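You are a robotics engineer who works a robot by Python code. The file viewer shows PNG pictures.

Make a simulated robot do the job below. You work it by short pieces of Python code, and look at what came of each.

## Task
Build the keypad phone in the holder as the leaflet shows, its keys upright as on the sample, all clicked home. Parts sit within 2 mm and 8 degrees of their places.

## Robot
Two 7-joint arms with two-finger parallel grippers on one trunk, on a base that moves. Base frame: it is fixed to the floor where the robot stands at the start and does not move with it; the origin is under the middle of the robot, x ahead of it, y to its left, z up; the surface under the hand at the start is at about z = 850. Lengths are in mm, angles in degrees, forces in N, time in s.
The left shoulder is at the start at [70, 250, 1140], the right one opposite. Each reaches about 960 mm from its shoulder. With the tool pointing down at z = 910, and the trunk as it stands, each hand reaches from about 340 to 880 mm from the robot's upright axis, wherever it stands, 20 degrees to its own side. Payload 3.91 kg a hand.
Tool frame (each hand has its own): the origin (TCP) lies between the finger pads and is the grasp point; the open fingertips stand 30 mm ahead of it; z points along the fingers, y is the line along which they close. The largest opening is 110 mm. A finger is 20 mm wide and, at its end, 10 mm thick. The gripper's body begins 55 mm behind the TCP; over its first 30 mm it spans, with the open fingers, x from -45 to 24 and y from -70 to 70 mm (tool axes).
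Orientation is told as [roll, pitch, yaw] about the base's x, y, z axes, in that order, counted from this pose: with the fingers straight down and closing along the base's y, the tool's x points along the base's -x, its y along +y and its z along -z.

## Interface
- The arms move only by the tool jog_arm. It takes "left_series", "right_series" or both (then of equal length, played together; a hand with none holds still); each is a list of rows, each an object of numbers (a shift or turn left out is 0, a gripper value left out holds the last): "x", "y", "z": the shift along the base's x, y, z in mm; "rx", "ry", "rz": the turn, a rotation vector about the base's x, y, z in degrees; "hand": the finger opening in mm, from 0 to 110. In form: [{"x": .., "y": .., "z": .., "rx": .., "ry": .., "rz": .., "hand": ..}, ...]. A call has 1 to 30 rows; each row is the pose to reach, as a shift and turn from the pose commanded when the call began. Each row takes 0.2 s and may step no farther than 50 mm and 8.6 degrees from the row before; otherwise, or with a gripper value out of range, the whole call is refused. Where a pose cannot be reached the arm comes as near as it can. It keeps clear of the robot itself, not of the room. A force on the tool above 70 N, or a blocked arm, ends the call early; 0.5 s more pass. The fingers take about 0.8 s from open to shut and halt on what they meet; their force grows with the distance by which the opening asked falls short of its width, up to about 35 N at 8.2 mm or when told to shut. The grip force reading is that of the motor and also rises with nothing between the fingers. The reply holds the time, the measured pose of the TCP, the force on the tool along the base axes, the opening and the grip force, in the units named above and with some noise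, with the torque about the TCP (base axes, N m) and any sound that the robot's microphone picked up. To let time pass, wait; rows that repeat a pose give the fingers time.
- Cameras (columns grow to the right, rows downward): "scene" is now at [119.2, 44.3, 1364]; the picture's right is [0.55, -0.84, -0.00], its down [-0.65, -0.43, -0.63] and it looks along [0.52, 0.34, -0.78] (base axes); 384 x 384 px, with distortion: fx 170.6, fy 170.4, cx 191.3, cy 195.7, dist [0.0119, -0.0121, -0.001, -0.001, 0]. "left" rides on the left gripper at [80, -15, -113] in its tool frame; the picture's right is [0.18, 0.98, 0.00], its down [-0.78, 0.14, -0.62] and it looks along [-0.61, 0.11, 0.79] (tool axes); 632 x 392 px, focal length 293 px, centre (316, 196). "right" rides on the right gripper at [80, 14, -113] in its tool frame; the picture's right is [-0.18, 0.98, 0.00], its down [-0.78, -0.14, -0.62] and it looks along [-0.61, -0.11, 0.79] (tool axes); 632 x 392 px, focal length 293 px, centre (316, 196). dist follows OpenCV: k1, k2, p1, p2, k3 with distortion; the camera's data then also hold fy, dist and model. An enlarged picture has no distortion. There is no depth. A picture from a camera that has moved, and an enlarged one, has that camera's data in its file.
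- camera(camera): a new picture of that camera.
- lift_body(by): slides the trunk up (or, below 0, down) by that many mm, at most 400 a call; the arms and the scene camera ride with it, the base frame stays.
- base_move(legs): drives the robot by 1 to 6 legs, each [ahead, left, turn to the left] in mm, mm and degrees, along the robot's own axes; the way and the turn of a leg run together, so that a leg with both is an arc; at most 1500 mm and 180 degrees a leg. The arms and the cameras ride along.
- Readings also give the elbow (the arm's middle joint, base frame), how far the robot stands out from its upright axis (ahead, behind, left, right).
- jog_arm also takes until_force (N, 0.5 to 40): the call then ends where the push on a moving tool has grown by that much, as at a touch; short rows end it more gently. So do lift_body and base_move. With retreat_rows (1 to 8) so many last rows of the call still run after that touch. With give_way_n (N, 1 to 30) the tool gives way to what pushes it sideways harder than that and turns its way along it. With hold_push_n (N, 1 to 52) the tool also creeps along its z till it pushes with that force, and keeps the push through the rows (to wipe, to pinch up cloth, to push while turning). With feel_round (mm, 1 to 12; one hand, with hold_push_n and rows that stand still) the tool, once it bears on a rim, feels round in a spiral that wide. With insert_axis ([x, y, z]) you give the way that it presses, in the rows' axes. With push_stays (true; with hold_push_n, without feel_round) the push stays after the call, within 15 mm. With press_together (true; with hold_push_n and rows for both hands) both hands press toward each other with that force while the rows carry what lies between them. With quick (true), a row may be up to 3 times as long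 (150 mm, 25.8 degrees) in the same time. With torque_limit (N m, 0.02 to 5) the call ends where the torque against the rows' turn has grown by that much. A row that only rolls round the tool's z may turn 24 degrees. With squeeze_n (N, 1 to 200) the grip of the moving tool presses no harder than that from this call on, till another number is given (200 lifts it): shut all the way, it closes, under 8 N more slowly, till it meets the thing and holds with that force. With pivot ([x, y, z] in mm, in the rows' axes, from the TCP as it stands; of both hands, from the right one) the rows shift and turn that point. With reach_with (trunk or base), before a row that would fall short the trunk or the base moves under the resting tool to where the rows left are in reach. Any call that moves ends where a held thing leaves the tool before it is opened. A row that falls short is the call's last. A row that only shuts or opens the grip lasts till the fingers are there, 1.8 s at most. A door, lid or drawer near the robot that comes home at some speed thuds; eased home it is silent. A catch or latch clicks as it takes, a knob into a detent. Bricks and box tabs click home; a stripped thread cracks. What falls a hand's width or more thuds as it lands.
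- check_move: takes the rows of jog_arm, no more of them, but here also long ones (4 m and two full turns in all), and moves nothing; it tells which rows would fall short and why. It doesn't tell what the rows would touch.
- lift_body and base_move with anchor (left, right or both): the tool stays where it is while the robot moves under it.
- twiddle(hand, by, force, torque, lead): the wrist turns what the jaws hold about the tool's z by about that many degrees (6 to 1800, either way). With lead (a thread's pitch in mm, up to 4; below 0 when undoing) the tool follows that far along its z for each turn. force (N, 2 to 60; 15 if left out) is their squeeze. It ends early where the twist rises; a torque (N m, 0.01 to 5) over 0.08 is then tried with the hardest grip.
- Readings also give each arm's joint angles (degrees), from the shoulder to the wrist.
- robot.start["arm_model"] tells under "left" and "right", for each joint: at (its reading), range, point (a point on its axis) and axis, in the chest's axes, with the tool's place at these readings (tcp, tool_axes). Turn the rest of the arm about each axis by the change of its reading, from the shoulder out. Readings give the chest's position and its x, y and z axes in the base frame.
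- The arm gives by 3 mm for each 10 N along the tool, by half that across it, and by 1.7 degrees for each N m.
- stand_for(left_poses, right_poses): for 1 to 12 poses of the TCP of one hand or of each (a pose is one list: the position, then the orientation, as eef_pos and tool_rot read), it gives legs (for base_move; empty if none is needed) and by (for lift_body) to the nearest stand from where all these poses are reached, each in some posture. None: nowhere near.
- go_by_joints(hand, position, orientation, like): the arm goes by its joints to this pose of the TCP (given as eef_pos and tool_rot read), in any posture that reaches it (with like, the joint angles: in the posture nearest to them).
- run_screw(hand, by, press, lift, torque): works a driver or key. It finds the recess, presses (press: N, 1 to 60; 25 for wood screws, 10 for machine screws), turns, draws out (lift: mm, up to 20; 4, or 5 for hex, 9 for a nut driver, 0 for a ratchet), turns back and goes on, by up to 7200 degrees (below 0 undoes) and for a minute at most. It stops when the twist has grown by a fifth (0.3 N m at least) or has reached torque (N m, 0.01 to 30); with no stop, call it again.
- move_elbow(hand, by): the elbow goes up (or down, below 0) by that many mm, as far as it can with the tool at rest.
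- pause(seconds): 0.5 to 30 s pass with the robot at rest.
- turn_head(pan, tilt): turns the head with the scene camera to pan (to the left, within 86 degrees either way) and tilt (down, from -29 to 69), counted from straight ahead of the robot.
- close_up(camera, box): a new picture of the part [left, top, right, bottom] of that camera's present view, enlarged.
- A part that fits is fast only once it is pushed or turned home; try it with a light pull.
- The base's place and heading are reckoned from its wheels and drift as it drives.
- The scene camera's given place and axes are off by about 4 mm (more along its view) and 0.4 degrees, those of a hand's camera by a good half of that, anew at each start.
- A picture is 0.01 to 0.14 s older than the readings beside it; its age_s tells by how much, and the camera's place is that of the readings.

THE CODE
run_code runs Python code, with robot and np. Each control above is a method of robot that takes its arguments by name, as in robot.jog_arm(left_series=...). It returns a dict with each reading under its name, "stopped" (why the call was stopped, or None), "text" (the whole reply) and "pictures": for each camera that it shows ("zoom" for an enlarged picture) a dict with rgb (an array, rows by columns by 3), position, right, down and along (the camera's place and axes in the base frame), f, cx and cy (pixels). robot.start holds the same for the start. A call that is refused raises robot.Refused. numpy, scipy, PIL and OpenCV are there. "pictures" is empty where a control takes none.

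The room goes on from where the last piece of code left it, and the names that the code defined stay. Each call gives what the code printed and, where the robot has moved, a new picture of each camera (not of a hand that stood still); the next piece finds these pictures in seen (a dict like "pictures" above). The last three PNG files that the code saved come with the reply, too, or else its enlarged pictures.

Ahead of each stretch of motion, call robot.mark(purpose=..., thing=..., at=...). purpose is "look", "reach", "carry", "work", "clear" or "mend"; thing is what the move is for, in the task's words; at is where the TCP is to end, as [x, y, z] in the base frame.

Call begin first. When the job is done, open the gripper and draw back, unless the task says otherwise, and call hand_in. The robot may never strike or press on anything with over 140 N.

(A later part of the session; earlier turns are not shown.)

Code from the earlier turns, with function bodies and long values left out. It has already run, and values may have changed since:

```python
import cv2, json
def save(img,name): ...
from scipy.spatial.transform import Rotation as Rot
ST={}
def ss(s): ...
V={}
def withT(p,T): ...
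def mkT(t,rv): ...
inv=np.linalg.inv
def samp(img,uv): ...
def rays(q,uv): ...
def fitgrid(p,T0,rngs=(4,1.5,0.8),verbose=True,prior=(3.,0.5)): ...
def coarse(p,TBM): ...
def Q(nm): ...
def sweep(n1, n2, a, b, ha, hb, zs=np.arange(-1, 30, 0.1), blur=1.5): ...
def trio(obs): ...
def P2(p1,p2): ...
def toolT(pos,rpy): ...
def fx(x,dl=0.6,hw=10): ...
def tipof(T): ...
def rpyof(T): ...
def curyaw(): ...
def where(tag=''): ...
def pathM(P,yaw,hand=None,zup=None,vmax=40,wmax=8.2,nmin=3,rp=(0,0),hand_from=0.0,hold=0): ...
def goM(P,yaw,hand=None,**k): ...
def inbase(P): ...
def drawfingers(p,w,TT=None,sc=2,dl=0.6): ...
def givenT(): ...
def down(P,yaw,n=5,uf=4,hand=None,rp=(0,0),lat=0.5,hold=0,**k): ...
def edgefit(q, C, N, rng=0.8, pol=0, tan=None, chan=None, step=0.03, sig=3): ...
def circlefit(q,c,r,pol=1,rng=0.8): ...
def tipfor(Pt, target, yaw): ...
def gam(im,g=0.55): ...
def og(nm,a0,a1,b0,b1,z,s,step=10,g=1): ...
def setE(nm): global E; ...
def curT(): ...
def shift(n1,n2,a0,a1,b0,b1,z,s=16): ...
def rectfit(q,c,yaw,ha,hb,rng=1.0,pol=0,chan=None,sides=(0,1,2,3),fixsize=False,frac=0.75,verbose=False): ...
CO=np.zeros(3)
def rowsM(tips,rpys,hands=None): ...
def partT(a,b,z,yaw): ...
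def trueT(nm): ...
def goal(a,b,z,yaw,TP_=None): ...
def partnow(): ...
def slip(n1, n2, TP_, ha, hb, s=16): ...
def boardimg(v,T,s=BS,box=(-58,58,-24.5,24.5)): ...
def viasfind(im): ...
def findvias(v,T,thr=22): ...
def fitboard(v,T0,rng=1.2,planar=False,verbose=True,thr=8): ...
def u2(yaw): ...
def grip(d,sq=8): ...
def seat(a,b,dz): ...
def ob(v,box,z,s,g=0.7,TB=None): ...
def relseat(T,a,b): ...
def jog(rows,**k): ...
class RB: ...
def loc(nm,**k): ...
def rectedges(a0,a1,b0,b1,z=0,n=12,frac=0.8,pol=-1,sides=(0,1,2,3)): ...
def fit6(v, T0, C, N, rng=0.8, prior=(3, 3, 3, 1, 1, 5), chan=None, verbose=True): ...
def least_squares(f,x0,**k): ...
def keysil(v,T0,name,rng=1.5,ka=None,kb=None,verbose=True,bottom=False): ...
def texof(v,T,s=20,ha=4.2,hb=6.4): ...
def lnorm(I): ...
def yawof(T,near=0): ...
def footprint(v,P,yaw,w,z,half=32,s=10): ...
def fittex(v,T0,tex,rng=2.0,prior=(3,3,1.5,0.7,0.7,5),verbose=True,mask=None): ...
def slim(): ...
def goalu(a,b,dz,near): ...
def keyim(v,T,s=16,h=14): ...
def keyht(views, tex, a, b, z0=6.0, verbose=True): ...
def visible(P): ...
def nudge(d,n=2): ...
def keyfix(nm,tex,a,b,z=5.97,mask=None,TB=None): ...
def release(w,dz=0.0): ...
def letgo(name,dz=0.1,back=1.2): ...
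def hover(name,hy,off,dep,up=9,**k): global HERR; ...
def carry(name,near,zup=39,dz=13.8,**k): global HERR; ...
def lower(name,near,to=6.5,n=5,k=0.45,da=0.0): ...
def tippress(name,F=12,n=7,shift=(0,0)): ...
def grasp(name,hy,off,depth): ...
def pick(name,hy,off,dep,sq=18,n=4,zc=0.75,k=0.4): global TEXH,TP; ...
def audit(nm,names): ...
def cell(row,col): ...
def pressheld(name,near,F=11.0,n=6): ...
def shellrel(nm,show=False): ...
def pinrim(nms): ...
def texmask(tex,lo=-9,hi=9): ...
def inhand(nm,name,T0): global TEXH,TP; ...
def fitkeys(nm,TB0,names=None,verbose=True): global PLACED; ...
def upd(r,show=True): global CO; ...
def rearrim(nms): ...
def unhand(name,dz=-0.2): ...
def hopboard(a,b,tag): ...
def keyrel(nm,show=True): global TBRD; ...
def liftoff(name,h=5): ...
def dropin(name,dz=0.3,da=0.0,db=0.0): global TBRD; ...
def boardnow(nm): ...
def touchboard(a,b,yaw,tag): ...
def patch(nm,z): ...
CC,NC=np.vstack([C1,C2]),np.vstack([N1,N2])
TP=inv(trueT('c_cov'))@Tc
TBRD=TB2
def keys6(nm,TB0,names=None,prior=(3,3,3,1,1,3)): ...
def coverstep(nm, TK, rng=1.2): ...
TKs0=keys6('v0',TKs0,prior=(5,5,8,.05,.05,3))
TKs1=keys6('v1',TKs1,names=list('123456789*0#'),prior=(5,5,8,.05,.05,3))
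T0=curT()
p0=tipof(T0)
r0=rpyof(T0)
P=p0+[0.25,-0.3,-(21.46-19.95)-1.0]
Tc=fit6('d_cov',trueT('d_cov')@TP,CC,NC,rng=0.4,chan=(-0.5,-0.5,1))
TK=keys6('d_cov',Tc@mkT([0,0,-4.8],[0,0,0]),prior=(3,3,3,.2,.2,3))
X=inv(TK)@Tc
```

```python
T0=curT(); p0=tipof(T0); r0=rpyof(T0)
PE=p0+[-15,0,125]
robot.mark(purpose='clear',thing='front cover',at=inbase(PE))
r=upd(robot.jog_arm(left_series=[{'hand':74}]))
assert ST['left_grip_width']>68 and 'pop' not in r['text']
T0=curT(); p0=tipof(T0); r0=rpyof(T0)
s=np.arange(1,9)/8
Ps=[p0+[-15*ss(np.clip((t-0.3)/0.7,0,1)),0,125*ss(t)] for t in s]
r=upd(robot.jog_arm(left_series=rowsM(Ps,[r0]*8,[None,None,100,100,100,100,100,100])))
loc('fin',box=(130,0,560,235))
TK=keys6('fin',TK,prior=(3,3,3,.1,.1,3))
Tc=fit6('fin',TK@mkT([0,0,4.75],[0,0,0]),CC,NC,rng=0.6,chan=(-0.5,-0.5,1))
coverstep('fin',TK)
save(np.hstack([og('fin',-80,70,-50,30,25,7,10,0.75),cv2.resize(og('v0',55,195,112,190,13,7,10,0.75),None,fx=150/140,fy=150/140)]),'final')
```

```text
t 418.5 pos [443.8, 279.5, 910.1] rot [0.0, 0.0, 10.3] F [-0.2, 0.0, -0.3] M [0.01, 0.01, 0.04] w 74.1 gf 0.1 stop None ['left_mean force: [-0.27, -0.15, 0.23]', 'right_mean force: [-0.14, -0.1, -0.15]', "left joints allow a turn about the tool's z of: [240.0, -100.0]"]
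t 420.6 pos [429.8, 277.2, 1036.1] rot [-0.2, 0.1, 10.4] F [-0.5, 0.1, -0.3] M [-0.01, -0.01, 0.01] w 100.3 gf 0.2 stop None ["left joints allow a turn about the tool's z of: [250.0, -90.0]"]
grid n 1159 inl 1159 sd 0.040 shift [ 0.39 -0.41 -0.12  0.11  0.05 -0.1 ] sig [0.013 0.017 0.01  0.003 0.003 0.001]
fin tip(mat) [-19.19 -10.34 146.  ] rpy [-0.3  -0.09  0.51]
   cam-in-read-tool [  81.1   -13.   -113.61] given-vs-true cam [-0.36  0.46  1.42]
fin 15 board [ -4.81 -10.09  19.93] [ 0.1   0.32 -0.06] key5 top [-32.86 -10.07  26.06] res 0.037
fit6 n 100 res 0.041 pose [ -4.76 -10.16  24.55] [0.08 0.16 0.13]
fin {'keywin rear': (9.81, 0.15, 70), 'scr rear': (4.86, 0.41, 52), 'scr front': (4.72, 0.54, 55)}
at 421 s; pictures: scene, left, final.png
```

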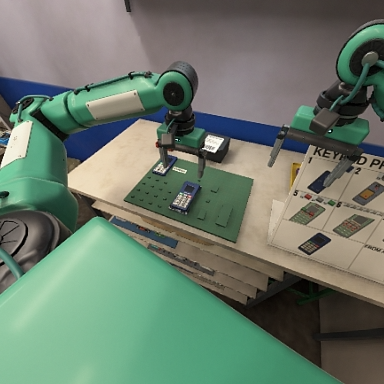

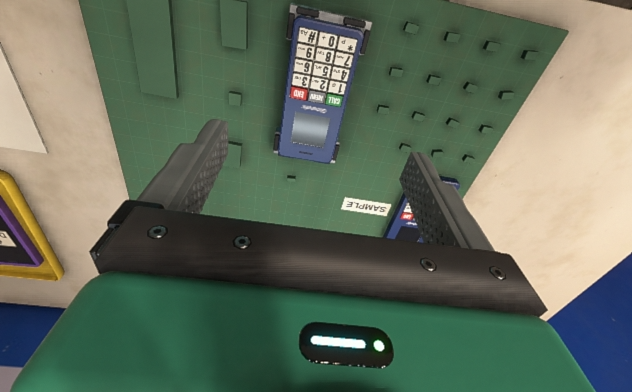

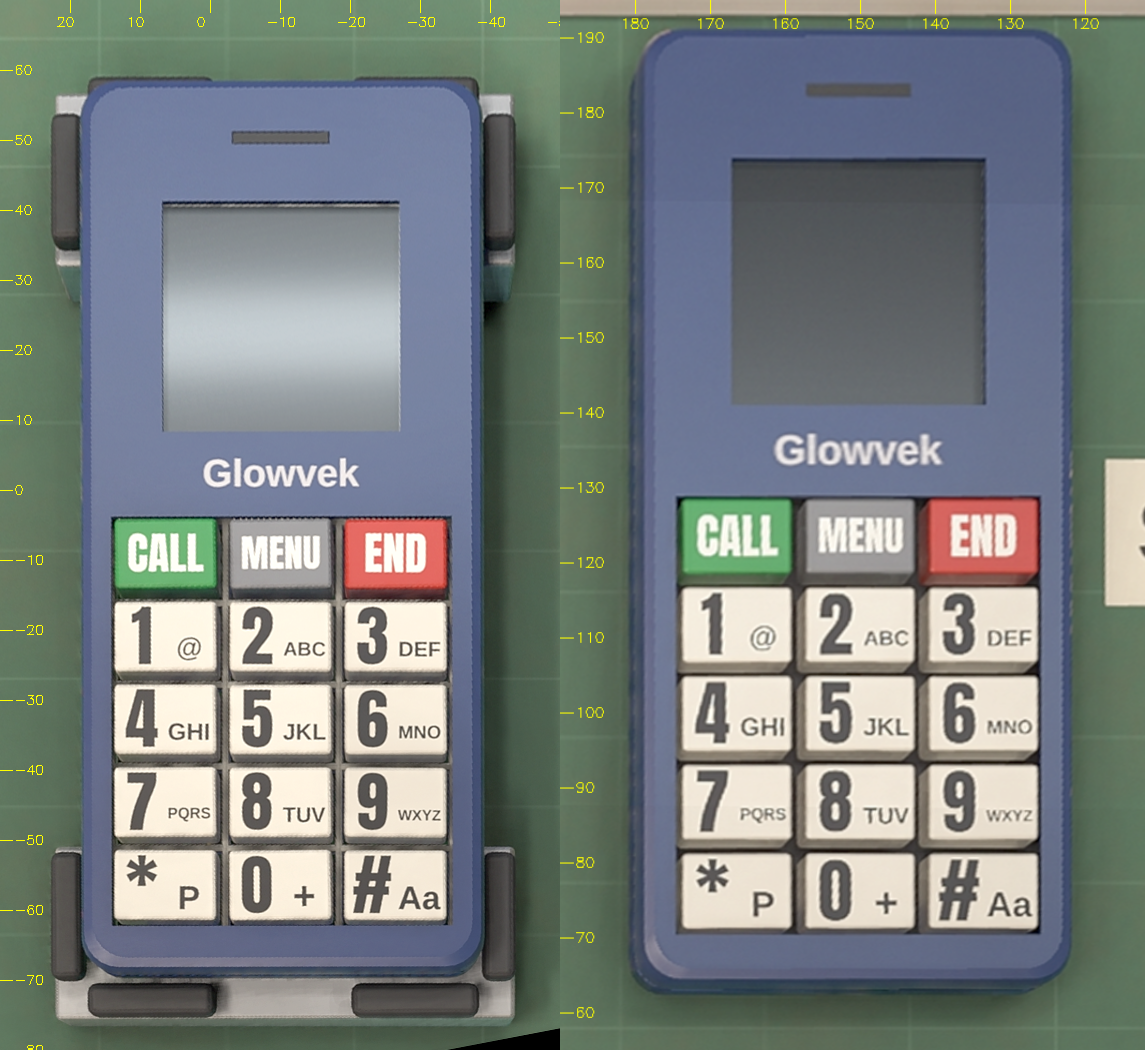

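Request:
hand_in()

```text
Handed in.
```

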